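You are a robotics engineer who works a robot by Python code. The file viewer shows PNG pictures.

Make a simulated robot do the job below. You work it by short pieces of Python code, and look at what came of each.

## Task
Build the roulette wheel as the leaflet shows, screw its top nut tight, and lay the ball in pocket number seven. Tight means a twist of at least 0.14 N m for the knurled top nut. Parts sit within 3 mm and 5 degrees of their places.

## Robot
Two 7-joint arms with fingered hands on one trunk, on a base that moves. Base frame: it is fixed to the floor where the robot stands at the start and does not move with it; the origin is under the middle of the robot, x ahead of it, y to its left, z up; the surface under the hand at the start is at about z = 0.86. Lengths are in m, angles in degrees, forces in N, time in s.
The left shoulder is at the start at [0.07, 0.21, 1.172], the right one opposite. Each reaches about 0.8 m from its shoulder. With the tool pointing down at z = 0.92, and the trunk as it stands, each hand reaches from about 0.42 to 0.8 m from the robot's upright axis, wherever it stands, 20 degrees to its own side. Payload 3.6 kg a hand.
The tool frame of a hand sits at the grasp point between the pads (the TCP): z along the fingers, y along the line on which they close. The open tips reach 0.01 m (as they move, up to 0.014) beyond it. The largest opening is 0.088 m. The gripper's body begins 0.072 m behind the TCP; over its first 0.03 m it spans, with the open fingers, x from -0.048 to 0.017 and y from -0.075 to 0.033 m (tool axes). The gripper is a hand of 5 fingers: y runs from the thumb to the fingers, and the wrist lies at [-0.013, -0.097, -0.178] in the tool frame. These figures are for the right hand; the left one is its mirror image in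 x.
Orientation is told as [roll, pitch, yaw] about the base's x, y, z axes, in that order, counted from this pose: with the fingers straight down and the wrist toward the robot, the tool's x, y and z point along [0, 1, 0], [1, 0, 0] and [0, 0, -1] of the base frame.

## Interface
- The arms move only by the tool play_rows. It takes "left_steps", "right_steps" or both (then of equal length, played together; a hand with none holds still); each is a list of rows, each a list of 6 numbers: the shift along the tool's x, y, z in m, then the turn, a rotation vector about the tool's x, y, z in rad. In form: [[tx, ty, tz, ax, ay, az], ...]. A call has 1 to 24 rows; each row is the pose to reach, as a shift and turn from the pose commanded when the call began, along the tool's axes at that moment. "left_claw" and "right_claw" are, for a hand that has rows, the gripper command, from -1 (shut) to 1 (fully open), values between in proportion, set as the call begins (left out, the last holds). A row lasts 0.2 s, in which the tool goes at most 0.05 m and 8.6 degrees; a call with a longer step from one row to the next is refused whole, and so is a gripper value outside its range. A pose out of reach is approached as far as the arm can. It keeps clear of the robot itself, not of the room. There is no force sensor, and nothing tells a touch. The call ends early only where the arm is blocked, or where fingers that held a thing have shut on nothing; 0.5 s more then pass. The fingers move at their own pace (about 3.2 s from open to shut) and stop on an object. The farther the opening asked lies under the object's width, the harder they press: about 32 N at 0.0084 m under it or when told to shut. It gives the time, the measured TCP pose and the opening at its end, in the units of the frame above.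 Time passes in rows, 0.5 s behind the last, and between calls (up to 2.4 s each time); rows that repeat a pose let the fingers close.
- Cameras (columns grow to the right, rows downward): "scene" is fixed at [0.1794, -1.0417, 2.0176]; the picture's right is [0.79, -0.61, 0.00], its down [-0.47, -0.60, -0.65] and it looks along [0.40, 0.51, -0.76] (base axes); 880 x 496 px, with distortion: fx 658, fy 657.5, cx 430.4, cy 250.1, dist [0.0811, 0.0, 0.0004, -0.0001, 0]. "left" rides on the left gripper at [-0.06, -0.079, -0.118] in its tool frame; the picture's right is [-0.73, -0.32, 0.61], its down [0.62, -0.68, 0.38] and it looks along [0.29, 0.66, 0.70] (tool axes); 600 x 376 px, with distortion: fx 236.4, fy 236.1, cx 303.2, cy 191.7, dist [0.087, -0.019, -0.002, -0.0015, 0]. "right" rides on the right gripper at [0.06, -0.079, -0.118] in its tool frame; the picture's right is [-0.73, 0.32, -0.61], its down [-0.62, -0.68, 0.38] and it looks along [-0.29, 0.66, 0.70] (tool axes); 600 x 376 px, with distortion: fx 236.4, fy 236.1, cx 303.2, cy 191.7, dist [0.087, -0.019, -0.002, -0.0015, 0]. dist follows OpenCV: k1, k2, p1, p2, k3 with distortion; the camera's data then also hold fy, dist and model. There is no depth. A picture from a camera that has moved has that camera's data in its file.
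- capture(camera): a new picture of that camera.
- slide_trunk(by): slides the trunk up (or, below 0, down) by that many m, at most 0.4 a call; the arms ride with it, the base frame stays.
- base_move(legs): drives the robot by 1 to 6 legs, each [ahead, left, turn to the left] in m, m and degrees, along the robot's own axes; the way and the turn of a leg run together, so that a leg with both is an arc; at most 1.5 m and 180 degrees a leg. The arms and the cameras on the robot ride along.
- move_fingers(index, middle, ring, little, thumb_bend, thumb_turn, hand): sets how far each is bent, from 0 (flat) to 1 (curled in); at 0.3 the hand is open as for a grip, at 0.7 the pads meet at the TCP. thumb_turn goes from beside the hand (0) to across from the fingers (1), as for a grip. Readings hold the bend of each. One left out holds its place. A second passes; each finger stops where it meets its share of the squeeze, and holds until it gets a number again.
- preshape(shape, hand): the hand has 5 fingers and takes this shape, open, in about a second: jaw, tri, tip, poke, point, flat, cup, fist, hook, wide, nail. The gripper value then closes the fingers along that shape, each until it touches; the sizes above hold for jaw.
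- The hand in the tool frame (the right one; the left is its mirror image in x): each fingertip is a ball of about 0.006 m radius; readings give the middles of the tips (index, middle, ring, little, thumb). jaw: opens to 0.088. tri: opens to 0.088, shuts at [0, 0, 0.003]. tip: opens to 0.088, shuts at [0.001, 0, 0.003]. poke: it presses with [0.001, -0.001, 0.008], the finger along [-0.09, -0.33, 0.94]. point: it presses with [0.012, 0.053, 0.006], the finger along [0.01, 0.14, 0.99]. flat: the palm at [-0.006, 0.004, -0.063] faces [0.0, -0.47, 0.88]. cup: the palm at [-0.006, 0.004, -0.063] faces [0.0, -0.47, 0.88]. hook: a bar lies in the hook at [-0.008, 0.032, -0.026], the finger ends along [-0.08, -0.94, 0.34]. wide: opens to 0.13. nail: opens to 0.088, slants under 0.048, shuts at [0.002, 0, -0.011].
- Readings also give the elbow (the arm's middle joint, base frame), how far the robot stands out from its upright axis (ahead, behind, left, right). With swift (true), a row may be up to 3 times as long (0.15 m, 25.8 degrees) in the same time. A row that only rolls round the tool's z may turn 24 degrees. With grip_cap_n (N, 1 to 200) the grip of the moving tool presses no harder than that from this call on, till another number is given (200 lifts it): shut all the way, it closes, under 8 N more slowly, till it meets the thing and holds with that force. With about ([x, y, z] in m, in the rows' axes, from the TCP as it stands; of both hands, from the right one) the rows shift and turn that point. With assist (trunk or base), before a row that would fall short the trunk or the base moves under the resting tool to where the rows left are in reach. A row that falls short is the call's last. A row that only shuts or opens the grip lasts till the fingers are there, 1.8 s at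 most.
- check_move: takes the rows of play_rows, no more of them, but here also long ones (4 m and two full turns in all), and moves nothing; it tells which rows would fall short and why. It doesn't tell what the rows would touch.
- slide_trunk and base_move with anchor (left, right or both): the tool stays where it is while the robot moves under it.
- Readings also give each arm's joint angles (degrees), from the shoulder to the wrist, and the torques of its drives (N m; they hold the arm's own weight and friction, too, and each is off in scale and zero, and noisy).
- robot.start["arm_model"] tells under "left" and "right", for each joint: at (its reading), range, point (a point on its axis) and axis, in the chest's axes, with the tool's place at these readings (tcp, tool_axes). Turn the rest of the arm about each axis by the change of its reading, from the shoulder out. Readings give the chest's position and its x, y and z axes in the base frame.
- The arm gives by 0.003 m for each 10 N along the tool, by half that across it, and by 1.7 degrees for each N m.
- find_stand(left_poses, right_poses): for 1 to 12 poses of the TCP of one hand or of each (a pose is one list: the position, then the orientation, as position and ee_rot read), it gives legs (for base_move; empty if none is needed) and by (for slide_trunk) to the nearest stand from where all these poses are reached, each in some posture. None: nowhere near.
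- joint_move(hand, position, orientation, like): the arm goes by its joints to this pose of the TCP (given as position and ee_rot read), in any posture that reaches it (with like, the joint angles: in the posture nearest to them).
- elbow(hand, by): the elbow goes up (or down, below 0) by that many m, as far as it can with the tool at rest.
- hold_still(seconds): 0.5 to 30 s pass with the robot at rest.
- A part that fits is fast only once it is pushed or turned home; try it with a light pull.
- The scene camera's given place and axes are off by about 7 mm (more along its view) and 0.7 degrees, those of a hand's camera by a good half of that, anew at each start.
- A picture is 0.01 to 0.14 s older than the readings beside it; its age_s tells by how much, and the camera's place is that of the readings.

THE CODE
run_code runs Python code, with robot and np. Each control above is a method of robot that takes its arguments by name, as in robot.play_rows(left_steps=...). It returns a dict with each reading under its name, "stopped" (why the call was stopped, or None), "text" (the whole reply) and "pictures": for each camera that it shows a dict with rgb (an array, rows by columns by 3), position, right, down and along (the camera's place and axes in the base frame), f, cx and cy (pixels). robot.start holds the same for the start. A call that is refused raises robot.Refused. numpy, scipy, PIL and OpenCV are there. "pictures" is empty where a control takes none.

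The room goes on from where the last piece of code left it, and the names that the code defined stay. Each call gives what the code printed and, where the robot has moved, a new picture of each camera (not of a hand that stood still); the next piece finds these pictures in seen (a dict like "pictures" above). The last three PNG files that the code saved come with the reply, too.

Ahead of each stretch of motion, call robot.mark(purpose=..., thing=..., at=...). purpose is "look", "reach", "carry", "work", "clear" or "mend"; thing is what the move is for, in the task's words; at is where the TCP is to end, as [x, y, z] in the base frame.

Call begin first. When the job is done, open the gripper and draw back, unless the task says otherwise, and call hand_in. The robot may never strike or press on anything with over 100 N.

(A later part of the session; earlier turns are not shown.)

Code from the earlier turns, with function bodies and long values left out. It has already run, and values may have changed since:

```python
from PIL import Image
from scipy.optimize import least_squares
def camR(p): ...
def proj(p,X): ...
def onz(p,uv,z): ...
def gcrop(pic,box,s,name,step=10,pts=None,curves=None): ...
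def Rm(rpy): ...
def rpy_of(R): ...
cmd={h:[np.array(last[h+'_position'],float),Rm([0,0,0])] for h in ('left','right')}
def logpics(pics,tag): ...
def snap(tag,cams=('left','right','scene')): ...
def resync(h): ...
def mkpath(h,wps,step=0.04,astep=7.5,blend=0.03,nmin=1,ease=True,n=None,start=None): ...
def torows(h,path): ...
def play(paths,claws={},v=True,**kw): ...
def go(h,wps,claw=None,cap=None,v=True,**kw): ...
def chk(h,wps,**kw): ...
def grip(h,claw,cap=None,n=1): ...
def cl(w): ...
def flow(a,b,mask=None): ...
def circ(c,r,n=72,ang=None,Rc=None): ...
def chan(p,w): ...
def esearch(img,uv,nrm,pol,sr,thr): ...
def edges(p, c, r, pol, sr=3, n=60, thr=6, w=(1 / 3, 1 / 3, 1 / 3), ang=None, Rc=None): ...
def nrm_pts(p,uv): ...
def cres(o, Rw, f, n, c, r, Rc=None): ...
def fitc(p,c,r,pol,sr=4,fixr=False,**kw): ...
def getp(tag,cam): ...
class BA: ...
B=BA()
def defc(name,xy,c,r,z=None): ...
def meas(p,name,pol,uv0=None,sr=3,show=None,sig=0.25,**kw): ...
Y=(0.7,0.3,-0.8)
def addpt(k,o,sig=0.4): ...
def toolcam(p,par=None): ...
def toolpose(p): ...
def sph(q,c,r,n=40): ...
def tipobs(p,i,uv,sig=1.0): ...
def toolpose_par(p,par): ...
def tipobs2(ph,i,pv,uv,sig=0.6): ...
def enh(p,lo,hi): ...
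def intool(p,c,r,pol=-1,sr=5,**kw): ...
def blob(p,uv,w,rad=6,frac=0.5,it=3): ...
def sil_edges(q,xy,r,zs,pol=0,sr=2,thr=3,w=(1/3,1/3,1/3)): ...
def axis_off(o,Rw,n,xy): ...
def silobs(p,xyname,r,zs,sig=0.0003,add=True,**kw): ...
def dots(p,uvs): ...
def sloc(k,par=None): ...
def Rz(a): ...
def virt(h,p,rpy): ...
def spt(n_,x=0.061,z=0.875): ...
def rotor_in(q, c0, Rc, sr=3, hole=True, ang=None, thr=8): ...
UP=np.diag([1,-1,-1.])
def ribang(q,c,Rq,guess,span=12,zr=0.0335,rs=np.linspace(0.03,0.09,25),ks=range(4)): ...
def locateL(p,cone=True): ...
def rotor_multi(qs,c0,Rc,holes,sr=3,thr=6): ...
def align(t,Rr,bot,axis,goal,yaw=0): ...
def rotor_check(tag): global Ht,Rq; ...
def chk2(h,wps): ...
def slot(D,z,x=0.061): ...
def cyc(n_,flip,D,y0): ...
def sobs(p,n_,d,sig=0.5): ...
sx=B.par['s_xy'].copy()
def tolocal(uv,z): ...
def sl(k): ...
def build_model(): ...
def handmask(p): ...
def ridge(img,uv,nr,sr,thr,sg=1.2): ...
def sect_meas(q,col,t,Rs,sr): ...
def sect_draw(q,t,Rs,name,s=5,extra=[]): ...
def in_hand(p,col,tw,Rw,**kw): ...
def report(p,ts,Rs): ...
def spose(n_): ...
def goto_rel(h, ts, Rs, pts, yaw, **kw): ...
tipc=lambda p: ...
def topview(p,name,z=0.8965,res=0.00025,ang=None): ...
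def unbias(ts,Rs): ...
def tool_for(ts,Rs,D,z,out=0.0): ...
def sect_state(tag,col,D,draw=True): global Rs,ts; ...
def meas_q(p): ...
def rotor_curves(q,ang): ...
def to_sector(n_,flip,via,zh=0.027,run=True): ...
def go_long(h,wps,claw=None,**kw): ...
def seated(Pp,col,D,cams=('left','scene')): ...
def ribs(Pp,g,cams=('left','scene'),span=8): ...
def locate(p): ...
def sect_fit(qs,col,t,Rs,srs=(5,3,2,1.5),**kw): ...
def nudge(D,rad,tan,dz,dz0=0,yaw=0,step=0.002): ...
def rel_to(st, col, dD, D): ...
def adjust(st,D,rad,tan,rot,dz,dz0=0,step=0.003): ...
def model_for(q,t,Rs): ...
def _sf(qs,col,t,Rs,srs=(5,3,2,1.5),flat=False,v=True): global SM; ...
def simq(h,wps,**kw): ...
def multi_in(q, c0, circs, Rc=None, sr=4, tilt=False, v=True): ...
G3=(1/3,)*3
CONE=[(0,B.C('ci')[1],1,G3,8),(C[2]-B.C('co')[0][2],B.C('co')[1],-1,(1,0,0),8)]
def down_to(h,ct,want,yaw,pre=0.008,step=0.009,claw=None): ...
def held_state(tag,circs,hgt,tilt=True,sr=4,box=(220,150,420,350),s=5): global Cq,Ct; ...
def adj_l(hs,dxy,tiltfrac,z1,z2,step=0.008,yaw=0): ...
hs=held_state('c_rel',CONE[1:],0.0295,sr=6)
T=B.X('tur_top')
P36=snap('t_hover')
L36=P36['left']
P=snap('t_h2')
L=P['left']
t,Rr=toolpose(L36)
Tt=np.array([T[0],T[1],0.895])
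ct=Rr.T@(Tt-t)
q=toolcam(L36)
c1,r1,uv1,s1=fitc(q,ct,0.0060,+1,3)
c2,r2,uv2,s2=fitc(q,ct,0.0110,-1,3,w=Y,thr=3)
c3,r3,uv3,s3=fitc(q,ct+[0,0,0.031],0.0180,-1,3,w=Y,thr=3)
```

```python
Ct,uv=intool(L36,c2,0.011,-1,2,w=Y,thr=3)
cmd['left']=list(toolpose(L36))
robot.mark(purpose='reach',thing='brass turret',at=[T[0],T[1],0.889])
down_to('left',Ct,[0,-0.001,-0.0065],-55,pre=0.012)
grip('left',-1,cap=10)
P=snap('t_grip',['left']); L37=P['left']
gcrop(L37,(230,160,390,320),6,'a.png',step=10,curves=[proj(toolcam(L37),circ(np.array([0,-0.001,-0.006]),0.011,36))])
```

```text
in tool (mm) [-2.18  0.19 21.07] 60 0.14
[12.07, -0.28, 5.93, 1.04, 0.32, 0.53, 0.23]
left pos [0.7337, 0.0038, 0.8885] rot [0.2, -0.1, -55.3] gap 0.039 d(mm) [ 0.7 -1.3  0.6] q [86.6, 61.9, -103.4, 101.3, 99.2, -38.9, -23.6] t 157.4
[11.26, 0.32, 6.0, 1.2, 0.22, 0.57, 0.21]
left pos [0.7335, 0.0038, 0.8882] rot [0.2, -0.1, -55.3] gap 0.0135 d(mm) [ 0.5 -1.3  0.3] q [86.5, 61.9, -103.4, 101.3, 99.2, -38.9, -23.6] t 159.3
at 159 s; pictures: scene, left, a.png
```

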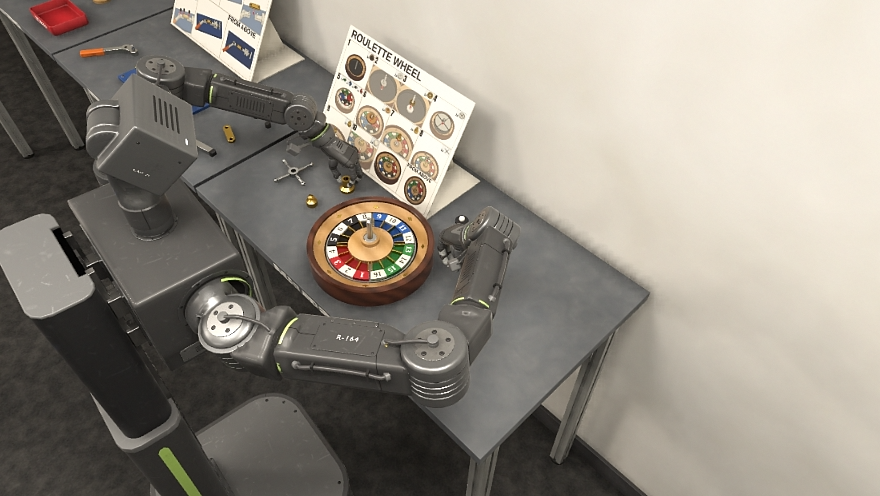

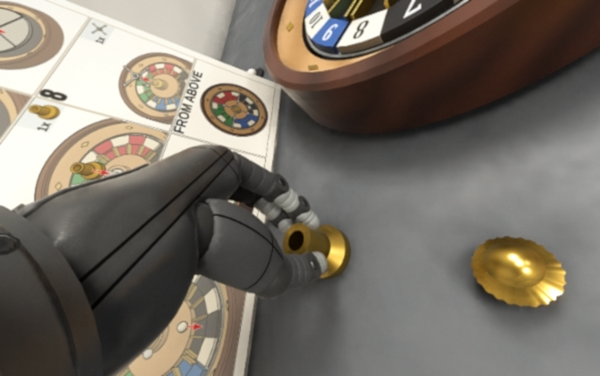

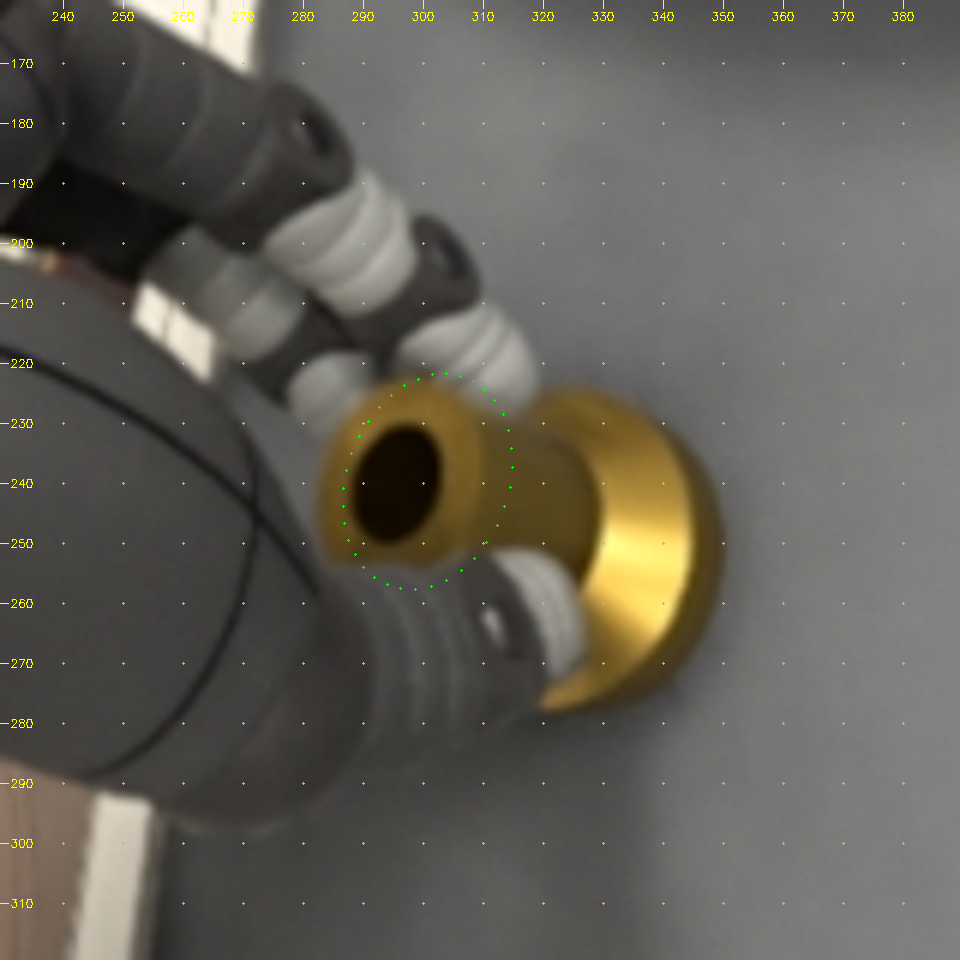

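```python
q36=toolcam(L36); t36,R36=toolpose(L36); axd=R36.T@np.array([0,0,-1.])
top36=Ct.copy()
def fit_dr(q,top,axd,uv,d,r):
    n=nrm_pts(q,uv); so=least_squares(lambda x:cres(q['position'],camR(q),q['f'],n,top+axd*x[0],x[1]),[d,r],loss='cauchy',f_scale=0.3,x_scale=1e-3); return so.x,np.median(abs(so.fun))
print(fit_dr(q36,top36,axd,uv3,0.031,0.018))
c4,r4,uv4,s4=fitc(q36,top36+[0,0,0.022],0.0110,+1,3,w=Y,thr=4); print(fit_dr(q36,top36,axd,uv4,0.022,0.011),len(uv4))
print(fit_dr(q36,top36,axd,uv1,0.0,0.006))
gcrop(L36,(290,210,390,300),10,'b.png',step=10,curves=[uv4])
```

```text
(array([0.0286, 0.018 ]), np.float64(0.10291009906906336))
(array([0.0212, 0.0112]), np.float64(0.14417956829605807)) 34
(array([-0.0001,  0.0061]), np.float64(0.07243617619863355))
at 159 s; pictures: b.png
```

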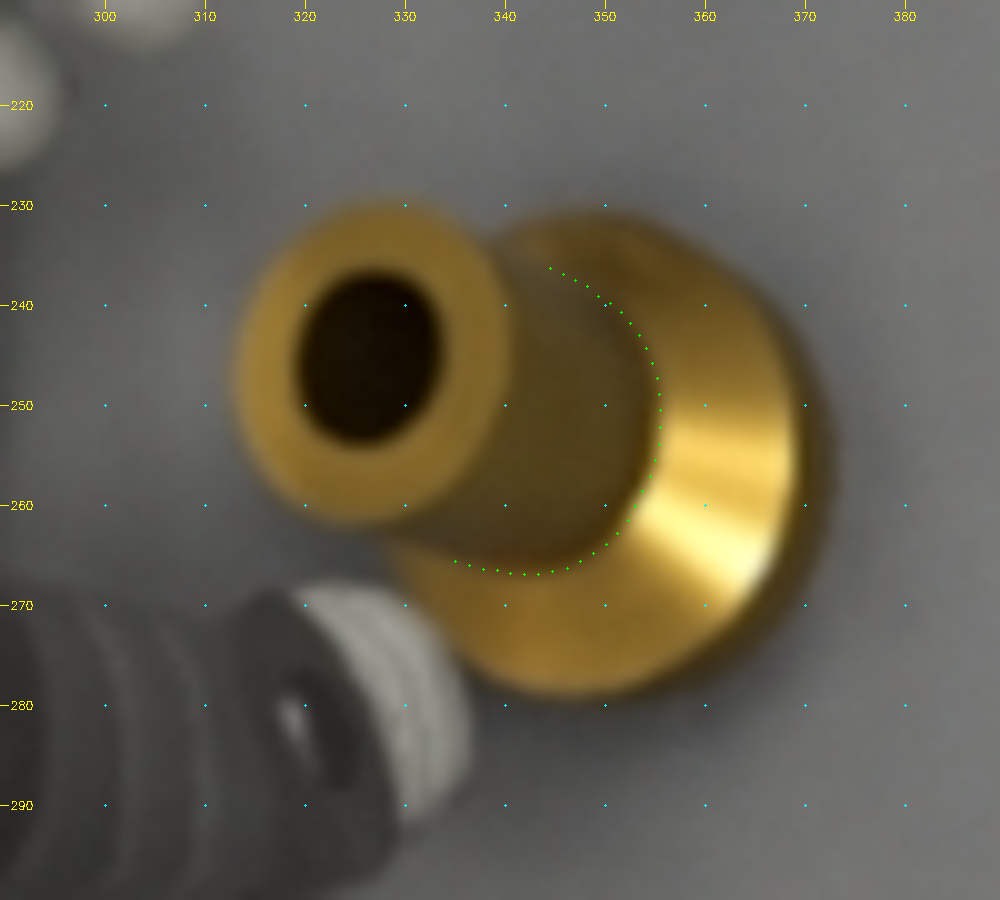

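```python
TC=[(0,0.00608,+1,G3,10),(0,0.011,-1,Y,3),(0.0212,0.0112,+1,Y,4),(0.0286,0.018,-1,Y,3)]
q37=toolcam(L37)
c0=onz(q37,(295.6,240.2),-0.007); print(c0)
Ct,Cq,uv=multi_in(q37,c0,TC,sr=3,tilt=True)
gcrop(L37,(260,200,370,300),9,'a.png',step=0,curves=[uv])
print(multi_in(q36,top36,TC,sr=3,tilt=True)[:2], axd)
```

```text
[[ 0.0027 -0.0002 -0.007 ]]
Traceback (most recent call last):
  File "code97", line 4, in <module>
    Ct,Cq,uv=multi_in(q37,c0,TC,sr=3,tilt=True)
             ~~~~~~~~^^^^^^^^^^^^^^^^^^^^^^^^^^
  File "code87", line 7, in multi_in
    Rc=UP if Rc is None else Rc; x=np.r_[c0,0,0]; m=handmask(q)
                                   ~~~~~^^^^^^^^
ValueError: all the input arrays must have same number of dimensions, but the array at index 0 has 2 dimension(s) and the array at index 1 has 1 dimension(s)
at 159 s; pictures: none, as the robot has not moved
```

```python
Ct,Cq,uv=multi_in(q37,c0[0],TC,sr=3,tilt=True)
gcrop(L37,(260,200,370,300),9,'a.png',step=0,curves=[uv])
print(multi_in(q36,top36,TC,sr=3,tilt=True)[:2], axd)
print(toolpose(L37))
```

```text
top (mm) [ 2.74  0.08 -6.78] axis [ 0.0045  0.0012 -1.    ] [19, 11, 10, 36] 72 0.16
top (mm) [-2.29  0.12 20.81] axis [-0.0068  0.0021 -1.    ] [40, 40, 22, 48] 141 0.16
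(array([-0.0023,  0.0001,  0.0208]), array([[ 1.    , -0.    , -0.0068],
       [ 0.    , -1.    ,  0.0021],
       [-0.0068, -0.0021, -1.    ]])) [ 0.0056 -0.0018  1.    ]
(array([0.732 , 0.0054, 0.8886]), array([[ 0.8193,  0.5734,  0.0005],
       [ 0.5734, -0.8193,  0.0023],
       [ 0.0017, -0.0016, -1.    ]]))
at 159 s; pictures: a.png
```

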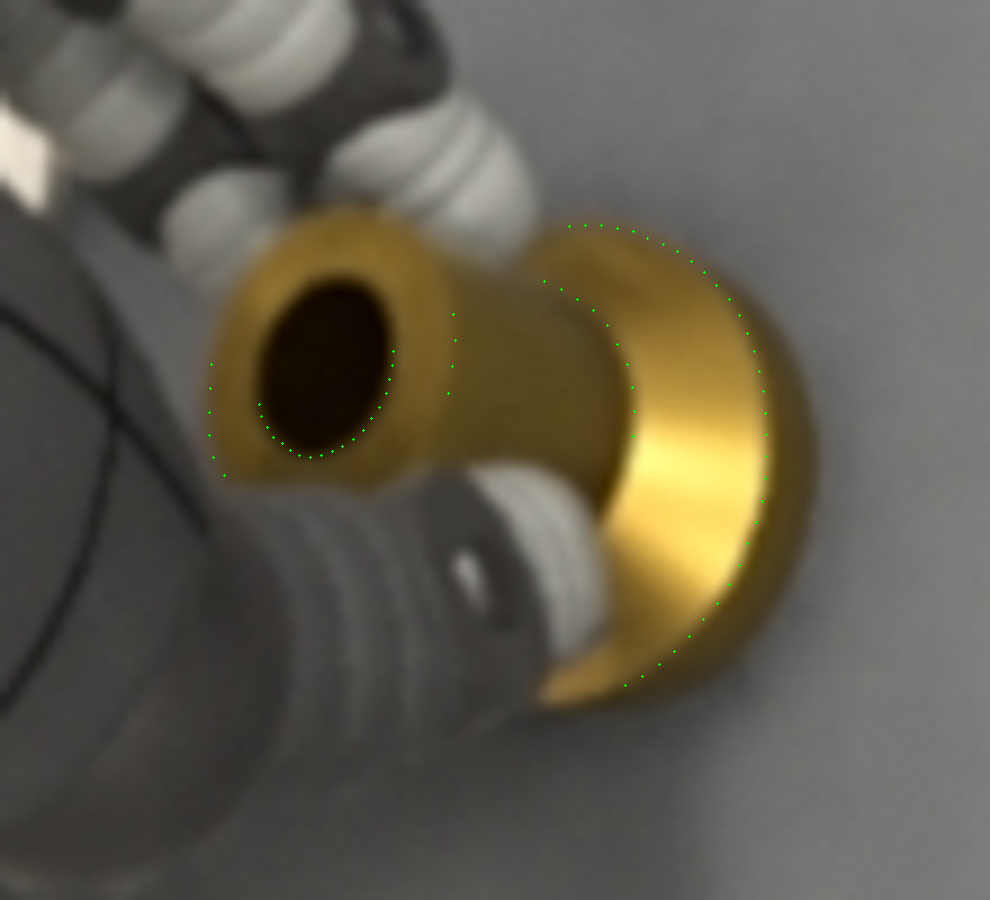

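```python
cmd['left']=list(toolpose(L37))
Rg=Rm([0,0,-55]); g=np.r_[sx,0.9924+0.036+0.003]-Rg@Ct
print(g)
p0=cmd['left'][0]
robot.mark(purpose='carry',thing='brass turret',at=[g[0],g[1],0.960])
go_long('left',[(p0+[0,0,0.03],Rg),(np.r_[p0[:2]*0.7+g[:2]*0.3,1.03],None),(g+[0,0,0.018],None),(g,None)],step=0.03)
hs=held_state('t_over',TC,0.036,sr=3,box=(240,180,400,320),s=6)
```

```text
[ 0.6554 -0.2144  1.0246]
13 every row is in reach
left pos [0.6535, -0.217, 1.0244] rot [0.2, -0.1, -55.3] gap 0.0135 d(mm) [-1.9 -2.6 -0.2] q [105.4, 37.2, -99.8, 121.5, 79.4, -51.4, 35.3] t 162.4
located [ 0.6527 -0.2158  1.0226] [  0.18   0.15 -55.16] vs cmd [-2.7 -1.4 -2. ] 73 0.18
top (mm) [ 2.04 -0.36 -7.94] axis [-0.0259 -0.0053 -0.9997] [18, 5, 7, 30] 51 0.23
top off [-3.55 -1.47] bottom off [-2.64 -0.95] top z 1.0306 axis [-0.0254 -0.0144  0.9996]
located [ 0.7196 -0.4213  0.9992] [-0.04  0.12 85.24] vs cmd [-0.4 -1.3 -0.8] 101 0.21
at 162 s; pictures: scene, left, a.png, b.png
```

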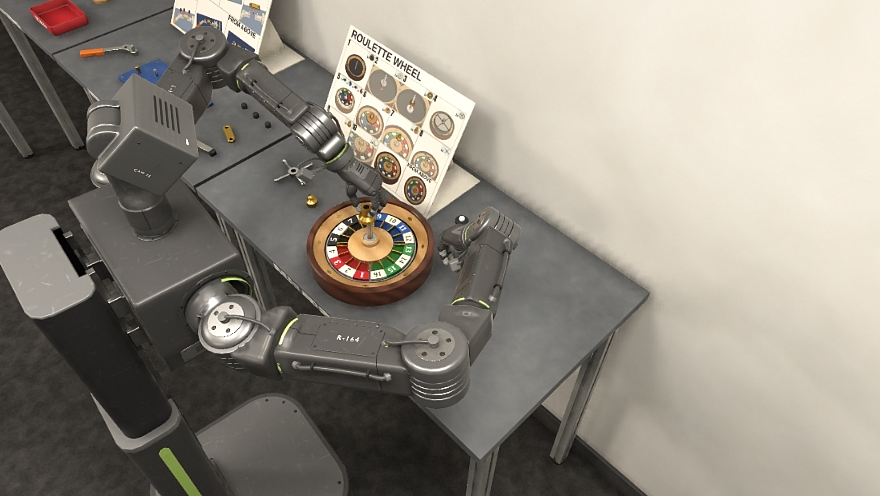

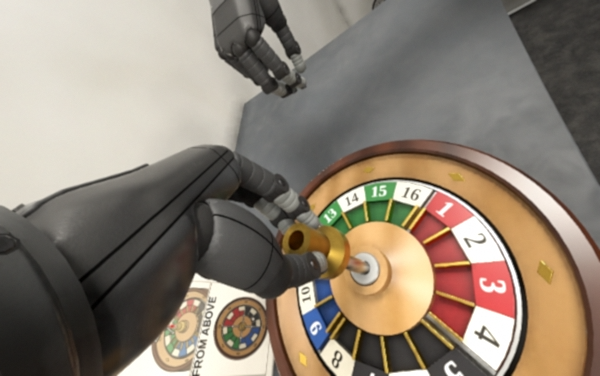

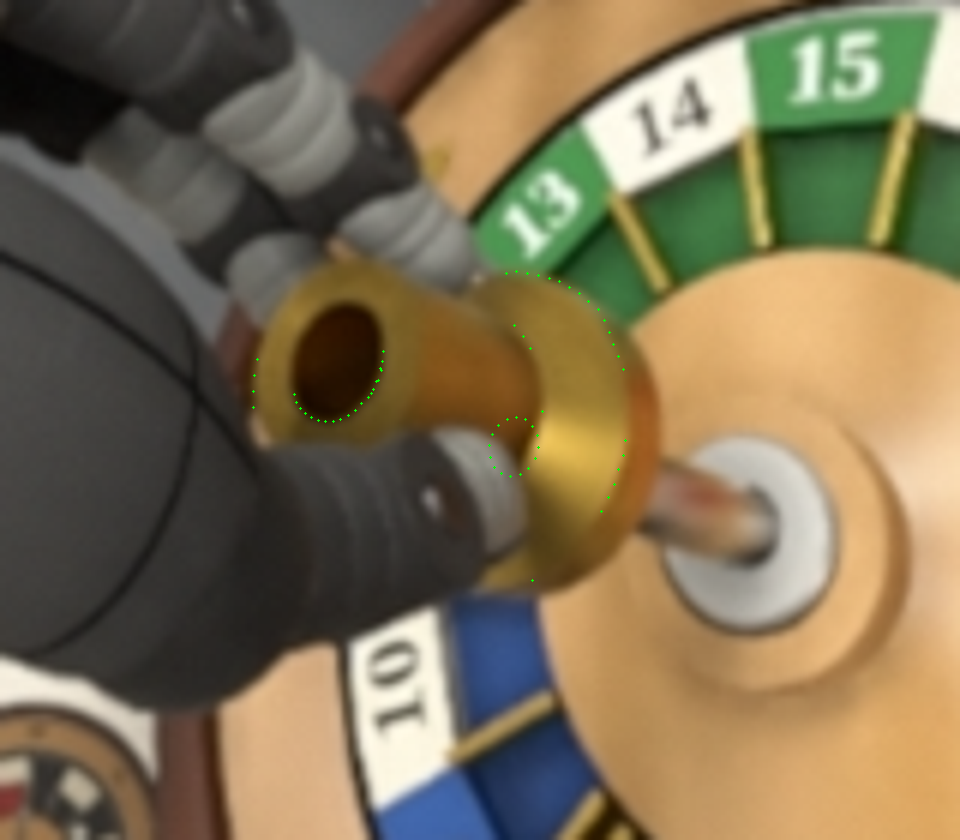

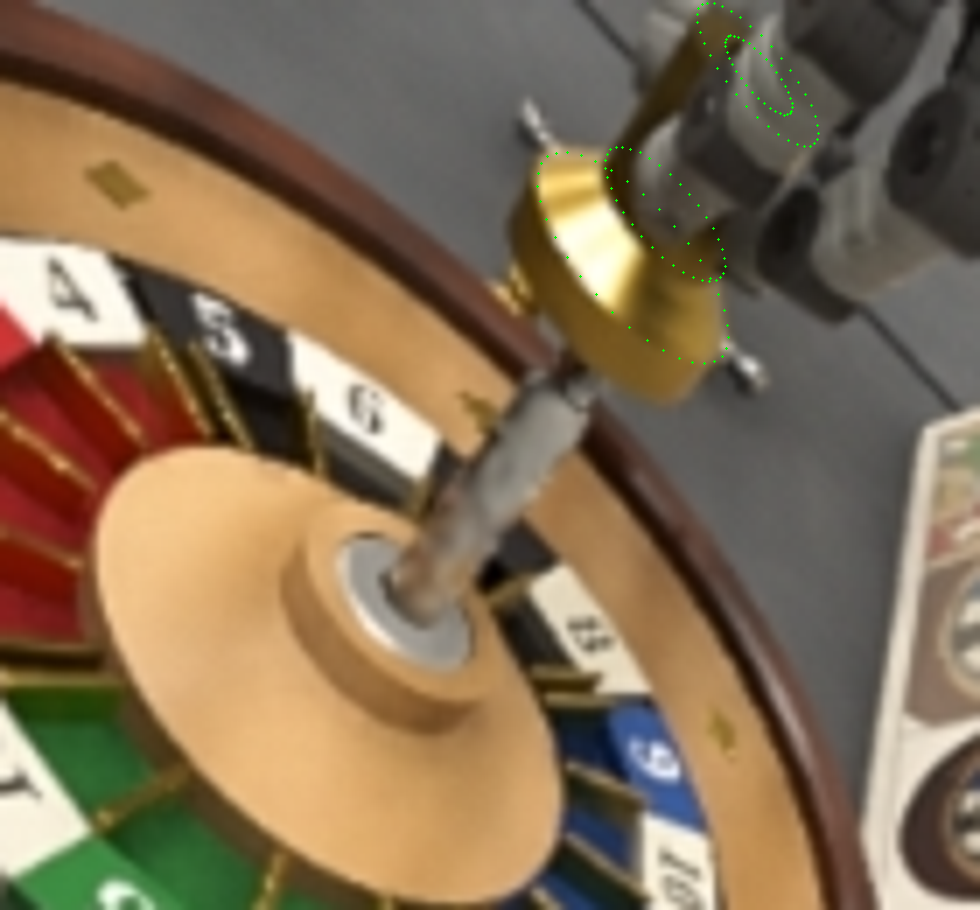

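```python
L38=hs['P']['left']; R38=hs['P']['right']
Ca,Cqa,uva=multi_in(q37,c0[0],TC,sr=3,tilt=True)
im1=gcrop(L38,(270,210,360,290),8,None,step=0,curves=[uva,proj(q37,circ(Ca-Cqa[:,2]*0.036,0.018,48))])
im2=gcrop(L37,(270,210,360,290),8,None,step=0,curves=[uva,proj(q37,circ(Ca-Cqa[:,2]*0.036,0.018,48))])
Image.fromarray(np.hstack([im1,im2])).save('a.png')
top=hs['t']+hs['R']@Ca; ax=hs['R']@Cqa[:,2]; print((top[:2]-sx)*1000,ax,top)
qr=B.cam(R38)
gcrop(R38,(265,0,345,80),12,'b.png',step=0,curves=[proj(qr,circ(top-ax*d,r,48)) for d,r in[(0,0.011),(0.0212,0.0112),(0.0286,0.018),(0.036,0.018)]]+[proj(qr,circ(np.r_[sx,z],0.00585,24)) for z in(0.975,0.95)])
```

```text
top (mm) [ 2.74  0.08 -6.78] axis [ 0.0045  0.0012 -1.    ] [19, 11, 10, 36] 72 0.16
[-2.7256 -1.434 ] [ 0.0033 -0.0023  1.    ] [ 0.6549 -0.2144  1.0294]
at 162 s; pictures: a.png, b.png
```

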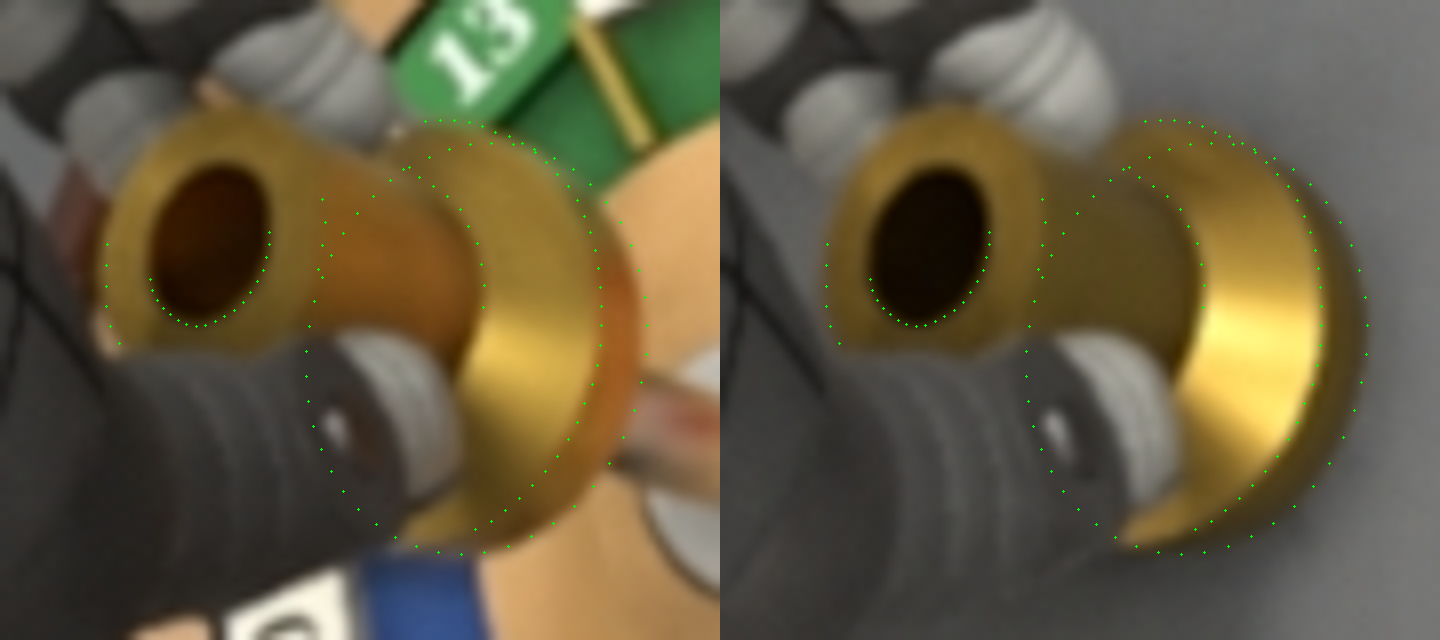

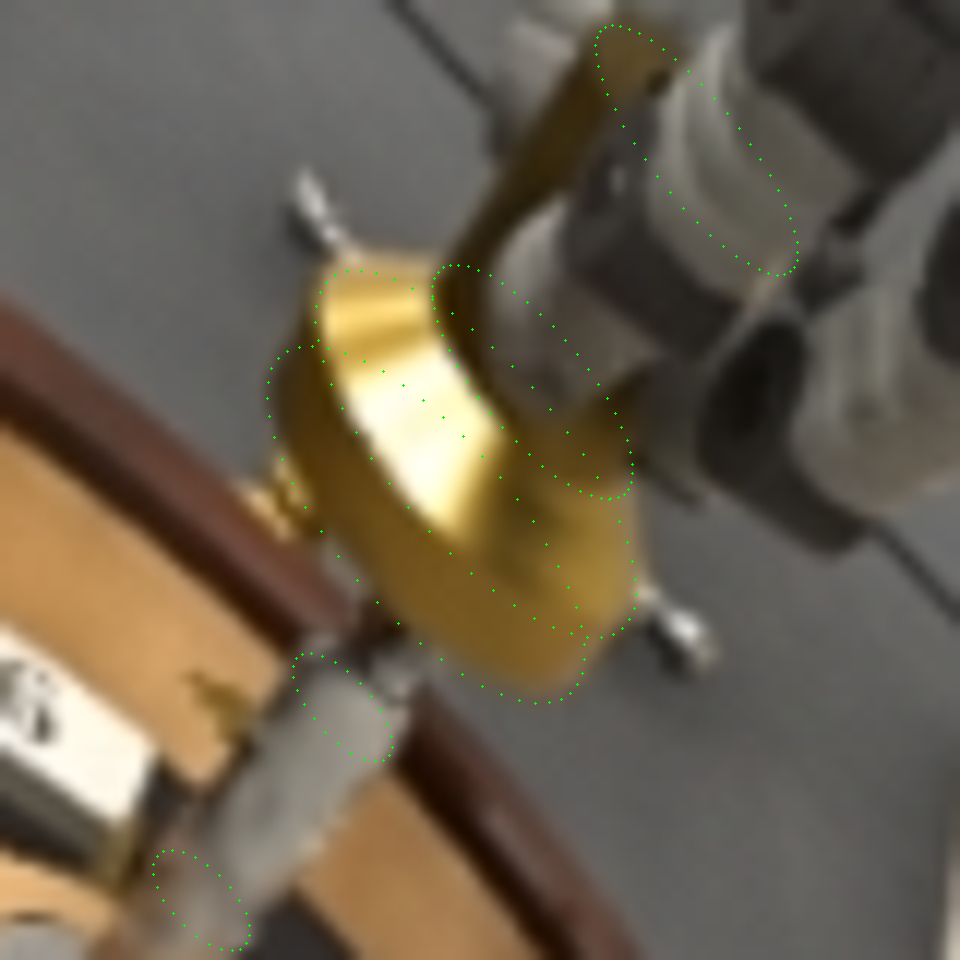

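```python
Ct,Cq=Ca.copy(),Cqa.copy(); hs['ax']=np.array([0,0,1.])
adj_l(hs,[3.0,1.4],0,0.0,-0.011,step=0.006)
def fixed_state(tag,circs,hgt,box=(240,180,400,320),s=6,rbox=(255,0,345,90),rs=11):
    Pp=snap(tag); Lp=Pp['left']; t,Rr=locate(Lp)
    top=t+Rr@Ct; ax=Rr@Cq[:,2]; bot=top-ax*hgt
    print('top off',((top[:2]-sx)*1000).round(2),'bottom off',((bot[:2]-sx)*1000).round(2),'top z',top[2].round(4),'axis',ax)
    gcrop(Lp,box,s,'a.png',step=0,curves=[proj(toolcam(Lp),circ(Ct-Cq[:,2]*c[0],c[1],36,Rc=Cq)) for c in circs])
    Rp=Pp['right']; locate(Rp); q=B.cam(Rp)
    gcrop(Rp,rbox,rs,'b.png',step=0,curves=[proj(q,circ(top-ax*c[0],c[1],36,Rc=Rr@Cq)) for c in circs])
    return dict(P=Pp,t=t,R=Rr,top=top,ax=ax,bot=bot)
hs=fixed_state('t_on',TC,0.036)
```

```text
[12.65, -0.3, 6.06, -0.43, -0.17, 0.64, 0.3]
left pos [0.6573, -0.2157, 1.0131] rot [0.2, -0.1, -55.3] gap 0.0135 d(mm) [-1.1 -2.7 -0.5] q [103.8, 37.4, -100.5, 120.9, 77.8, -50.6, 34.9] t 163.7
[12.58, -1.03, 6.15, -0.84, -0.16, 0.65, 0.23]
located [ 0.6571 -0.2141  1.0113] [  0.19   0.2  -55.09] vs cmd [-1.3 -1.1 -2.3] 74 0.17
top off [1.74 0.31] bottom off [1.61 0.42] top z 1.0181 axis [ 0.0037 -0.0031  1.    ]
located [ 0.7195 -0.4215  0.9993] [-0.04  0.12 85.23] vs cmd [-0.5 -1.5 -0.7] 100 0.21
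at 164 s; pictures: scene, left, a.png, b.png
```

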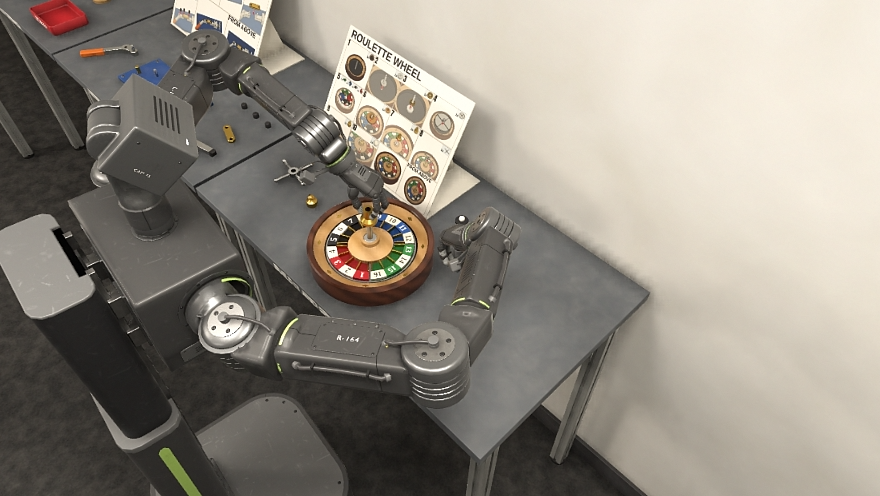

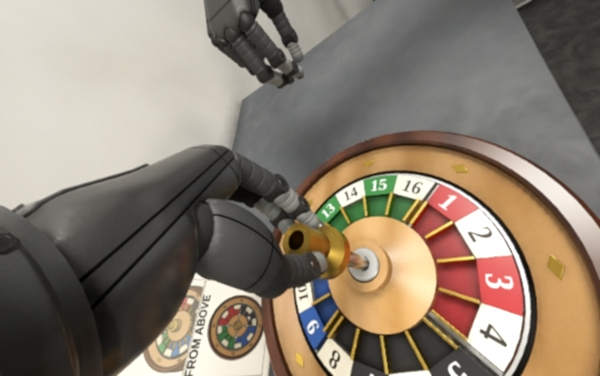

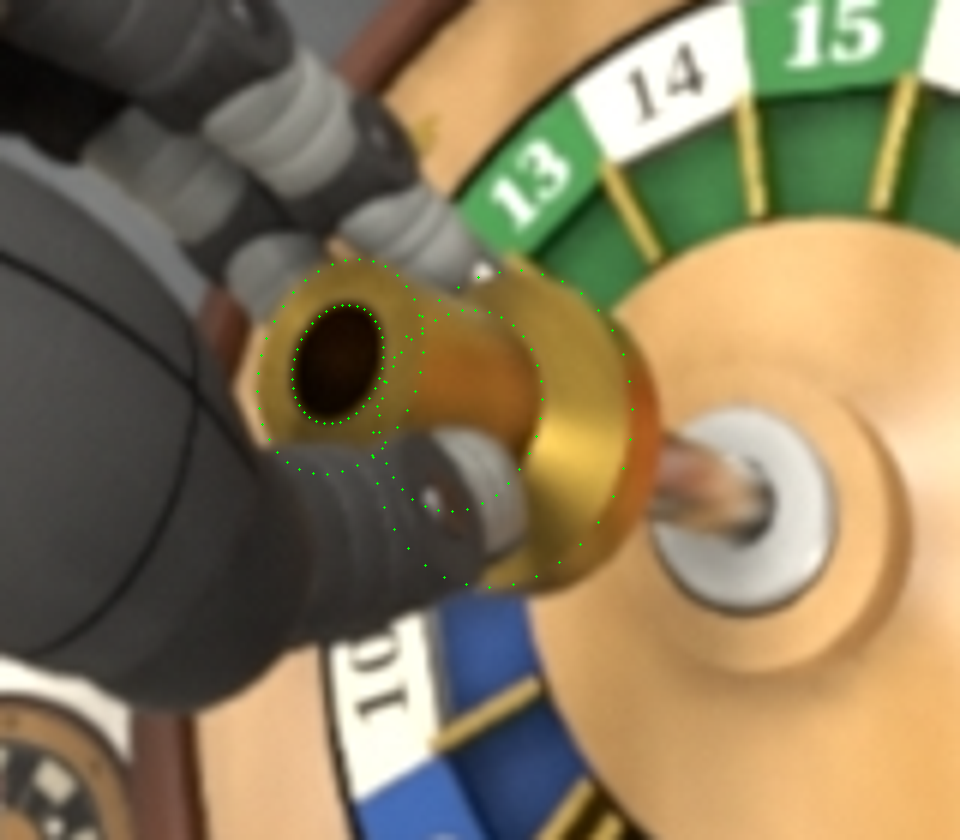

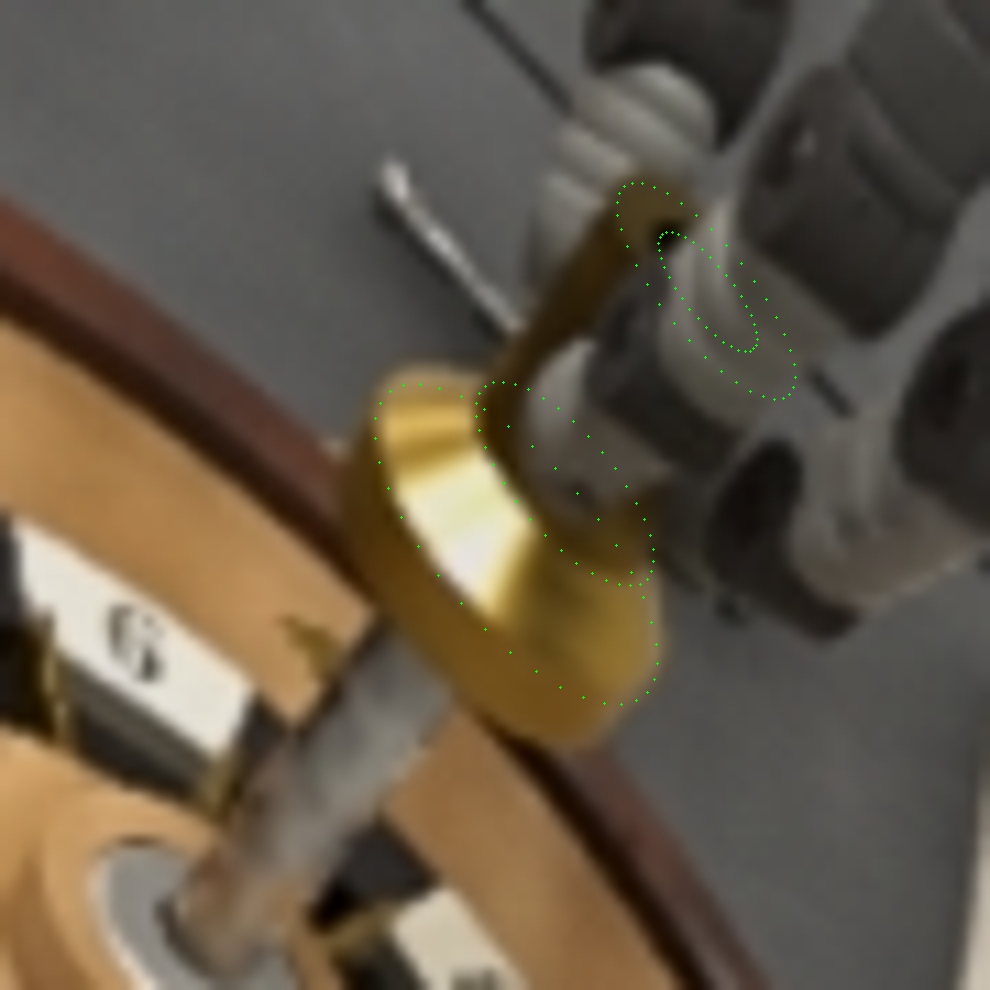

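```python
adj_l(hs,[-1.6,-0.3],0,-0.001,-0.03,step=0.006)
hs=fixed_state('t_mid',TC,0.036,rbox=(240,10,340,110),rs=10)
```

```text
[12.58, -1.03, 6.15, -0.84, -0.16, 0.65, 0.23]
left pos [0.6571, -0.2167, 0.9841] rot [0.2, -0.1, -55.3] gap 0.0137 d(mm) [ 0.3 -3.4  0.5] q [100.3, 37.0, -102.2, 121.2, 72.1, -49.1, 37.1] t 165.4
[12.47, -1.19, 6.18, -0.05, -0.13, 0.71, 0.27]
located [ 0.6559 -0.2151  0.9822] [  0.19   0.21 -55.21] vs cmd [-0.9 -1.8 -1.4] 67 0.18
top off [ 0.52 -0.74] bottom off [ 0.39 -0.61] top z 0.989 axis [ 0.0038 -0.0034  1.    ]
located [ 0.7195 -0.4215  0.9993] [-0.06  0.09 85.24] vs cmd [-0.5 -1.5 -0.7] 95 0.19
at 165 s; pictures: scene, left, a.png, b.png
```

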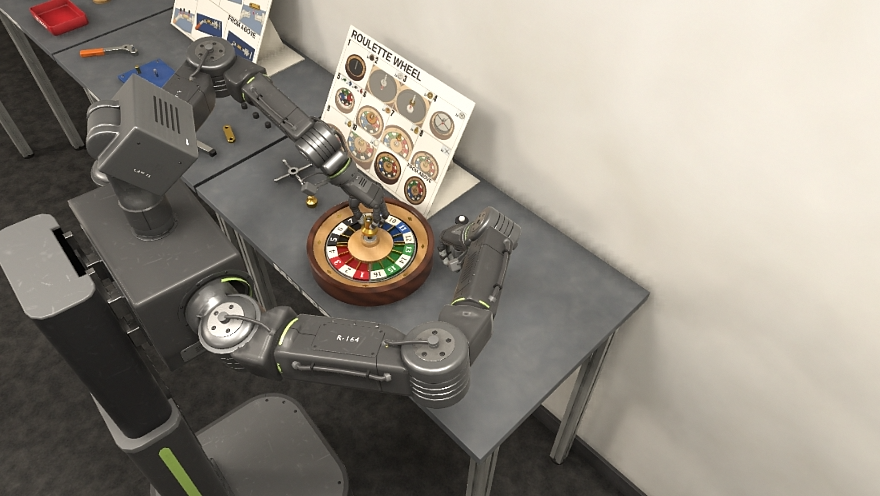

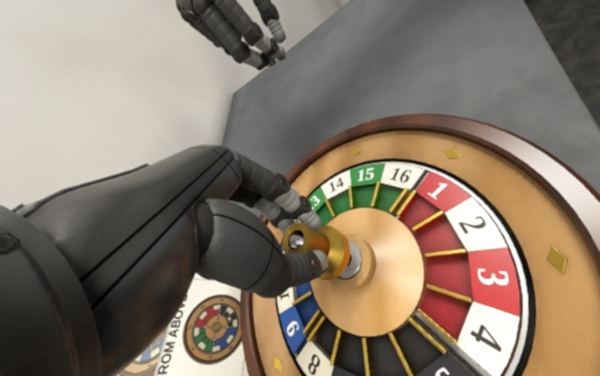

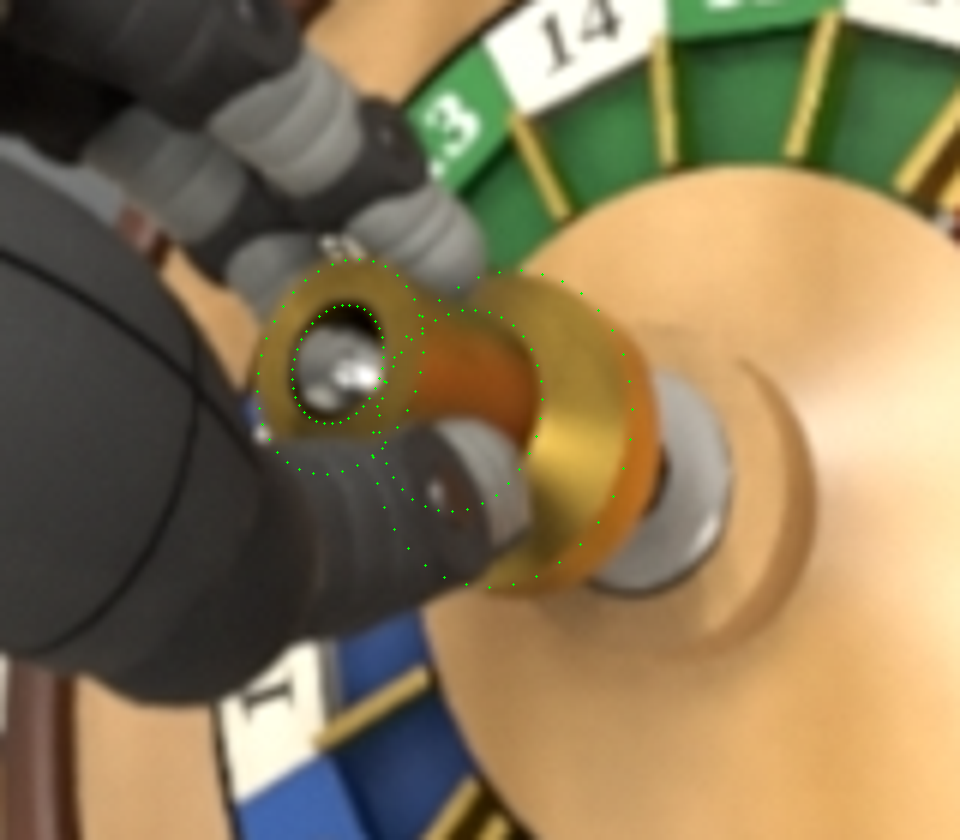

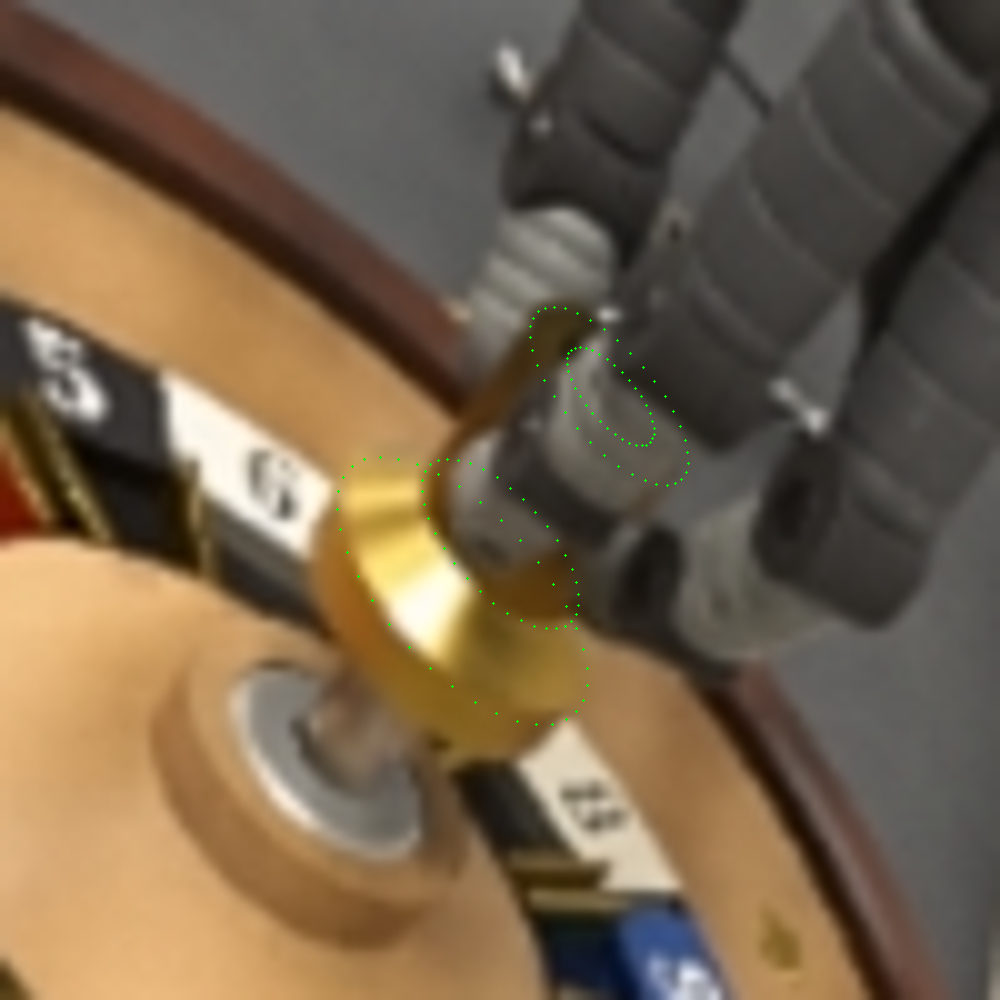

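```python
adj_l(hs,[-0.4,0.7],0,-0.003,-0.0242,step=0.006)
hs=fixed_state('t_seat',TC,0.036,rbox=(230,20,330,120),rs=10)
```

```text
[12.47, -1.19, 6.18, -0.05, -0.13, 0.71, 0.27]
left pos [0.6575, -0.2158, 0.9596] rot [0.2, -0.1, -55.2] gap 0.0122 d(mm) [ 1.1 -3.2  0.2] q [98.1, 36.7, -104.4, 121.0, 67.7, -47.2, 38.8] t 167.1
[11.17, -1.68, 4.9, 0.28, -0.01, 0.34, 0.27]
located [ 0.6556 -0.2144  0.9589] [  0.2    0.1  -55.12] vs cmd [-0.8 -1.8 -0.6] 67 0.21
top off [0.22 0.02] bottom off [0.13 0.09] top z 0.9657 axis [ 0.0025 -0.0018  1.    ]
located [ 0.7193 -0.4214  0.9995] [-0.08  0.1  85.24] vs cmd [-0.7 -1.4 -0.5] 94 0.2
at 167 s; pictures: scene, left, a.png, b.png
```

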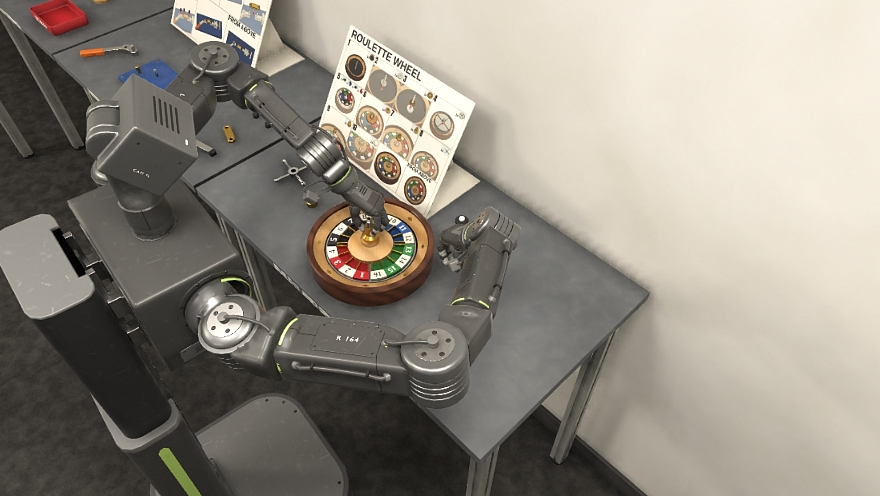

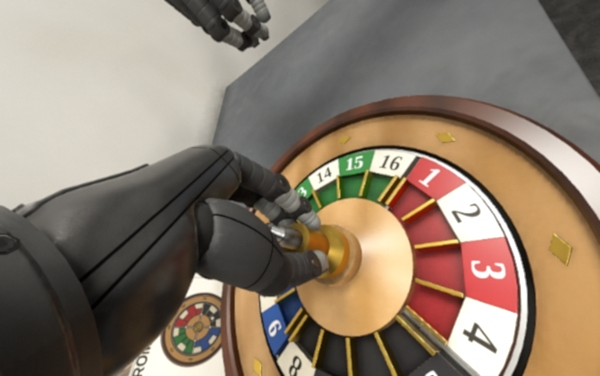

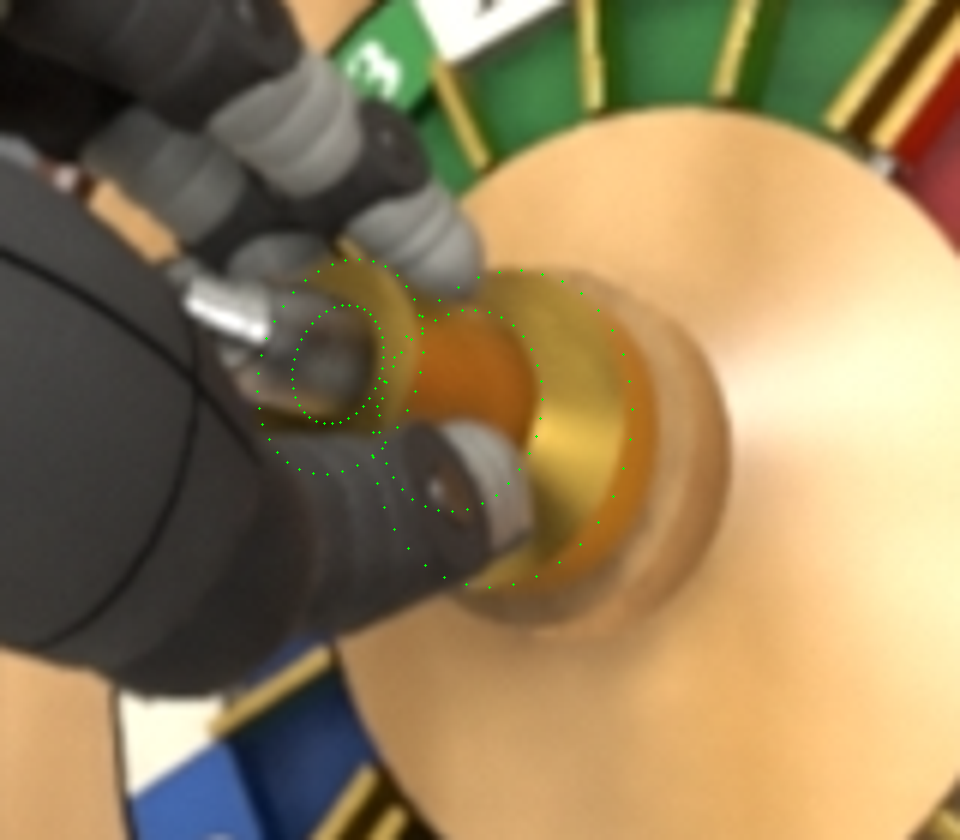

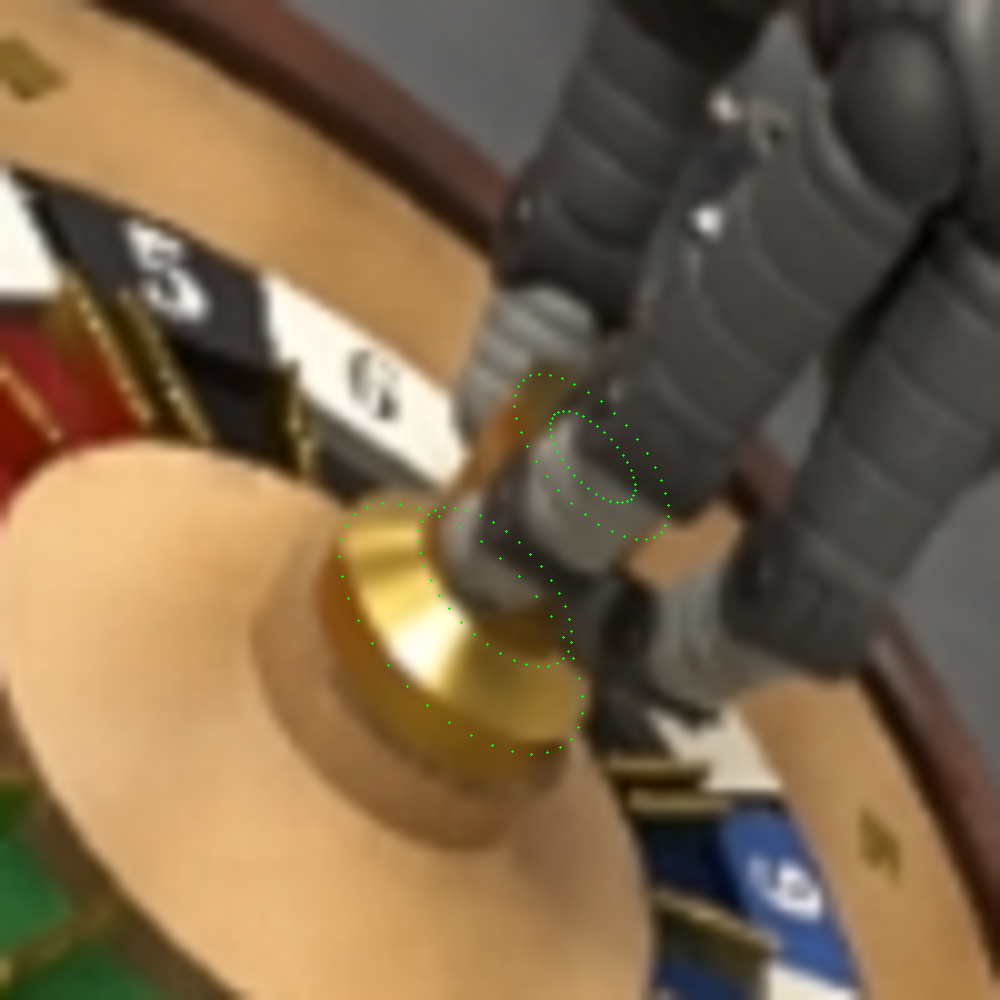

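```python
X0=B.X('cross'); print(X0,B.X('x1'))
cmd['left']=[hs['t'].copy(),hs['R'].copy()]
p0=cmd['left'][0].copy()
robot.mark(purpose='clear',thing='brass turret',at=[p0[0],p0[1],1.02])
grip('left',cl(0.040))
robot.mark(purpose='reach',thing='cross handle',at=[X0[0],X0[1],0.872])
g=np.r_[X0[:2],0.895]
go_long('left',[(np.r_[p0[:2],1.022],-55 if False else Rm([0,0,-55])),(np.r_[p0[:2]*0.55+g[:2]*0.45,1.01],None),(g+[0,0,0.025],Rm([0,0,-47])),(g,None)],step=0.035)
P=snap('x_hover'); L39=P['left']; R39=P['right']
gcrop(L39,(240,160,420,340),6,'a.png',step=10)
gcrop(R39,(230,10,330,110),10,'b.png',step=10)
```

```text
[0.6569 0.1337 0.8697] [0.7077 0.1314 0.866 ]
left pos [0.6577, -0.2164, 0.9578] rot [0.2, -0.1, -55.3] gap 0.04 d(mm) [ 2.1 -2.  -1.1] q [98.0, 36.7, -104.5, 121.0, 67.5, -47.1, 38.8] t 168.8
15 every row is in reach
left pos [0.6583, 0.1328, 0.8928] rot [-0.2, -0.2, -47.2] gap 0.0401 d(mm) [ 1.4 -0.9 -2.2] q [88.2, 86.0, -105.8, 108.3, 106.6, -40.9, -37.0] t 173.1
at 173 s; pictures: scene, left, a.png, b.png
```

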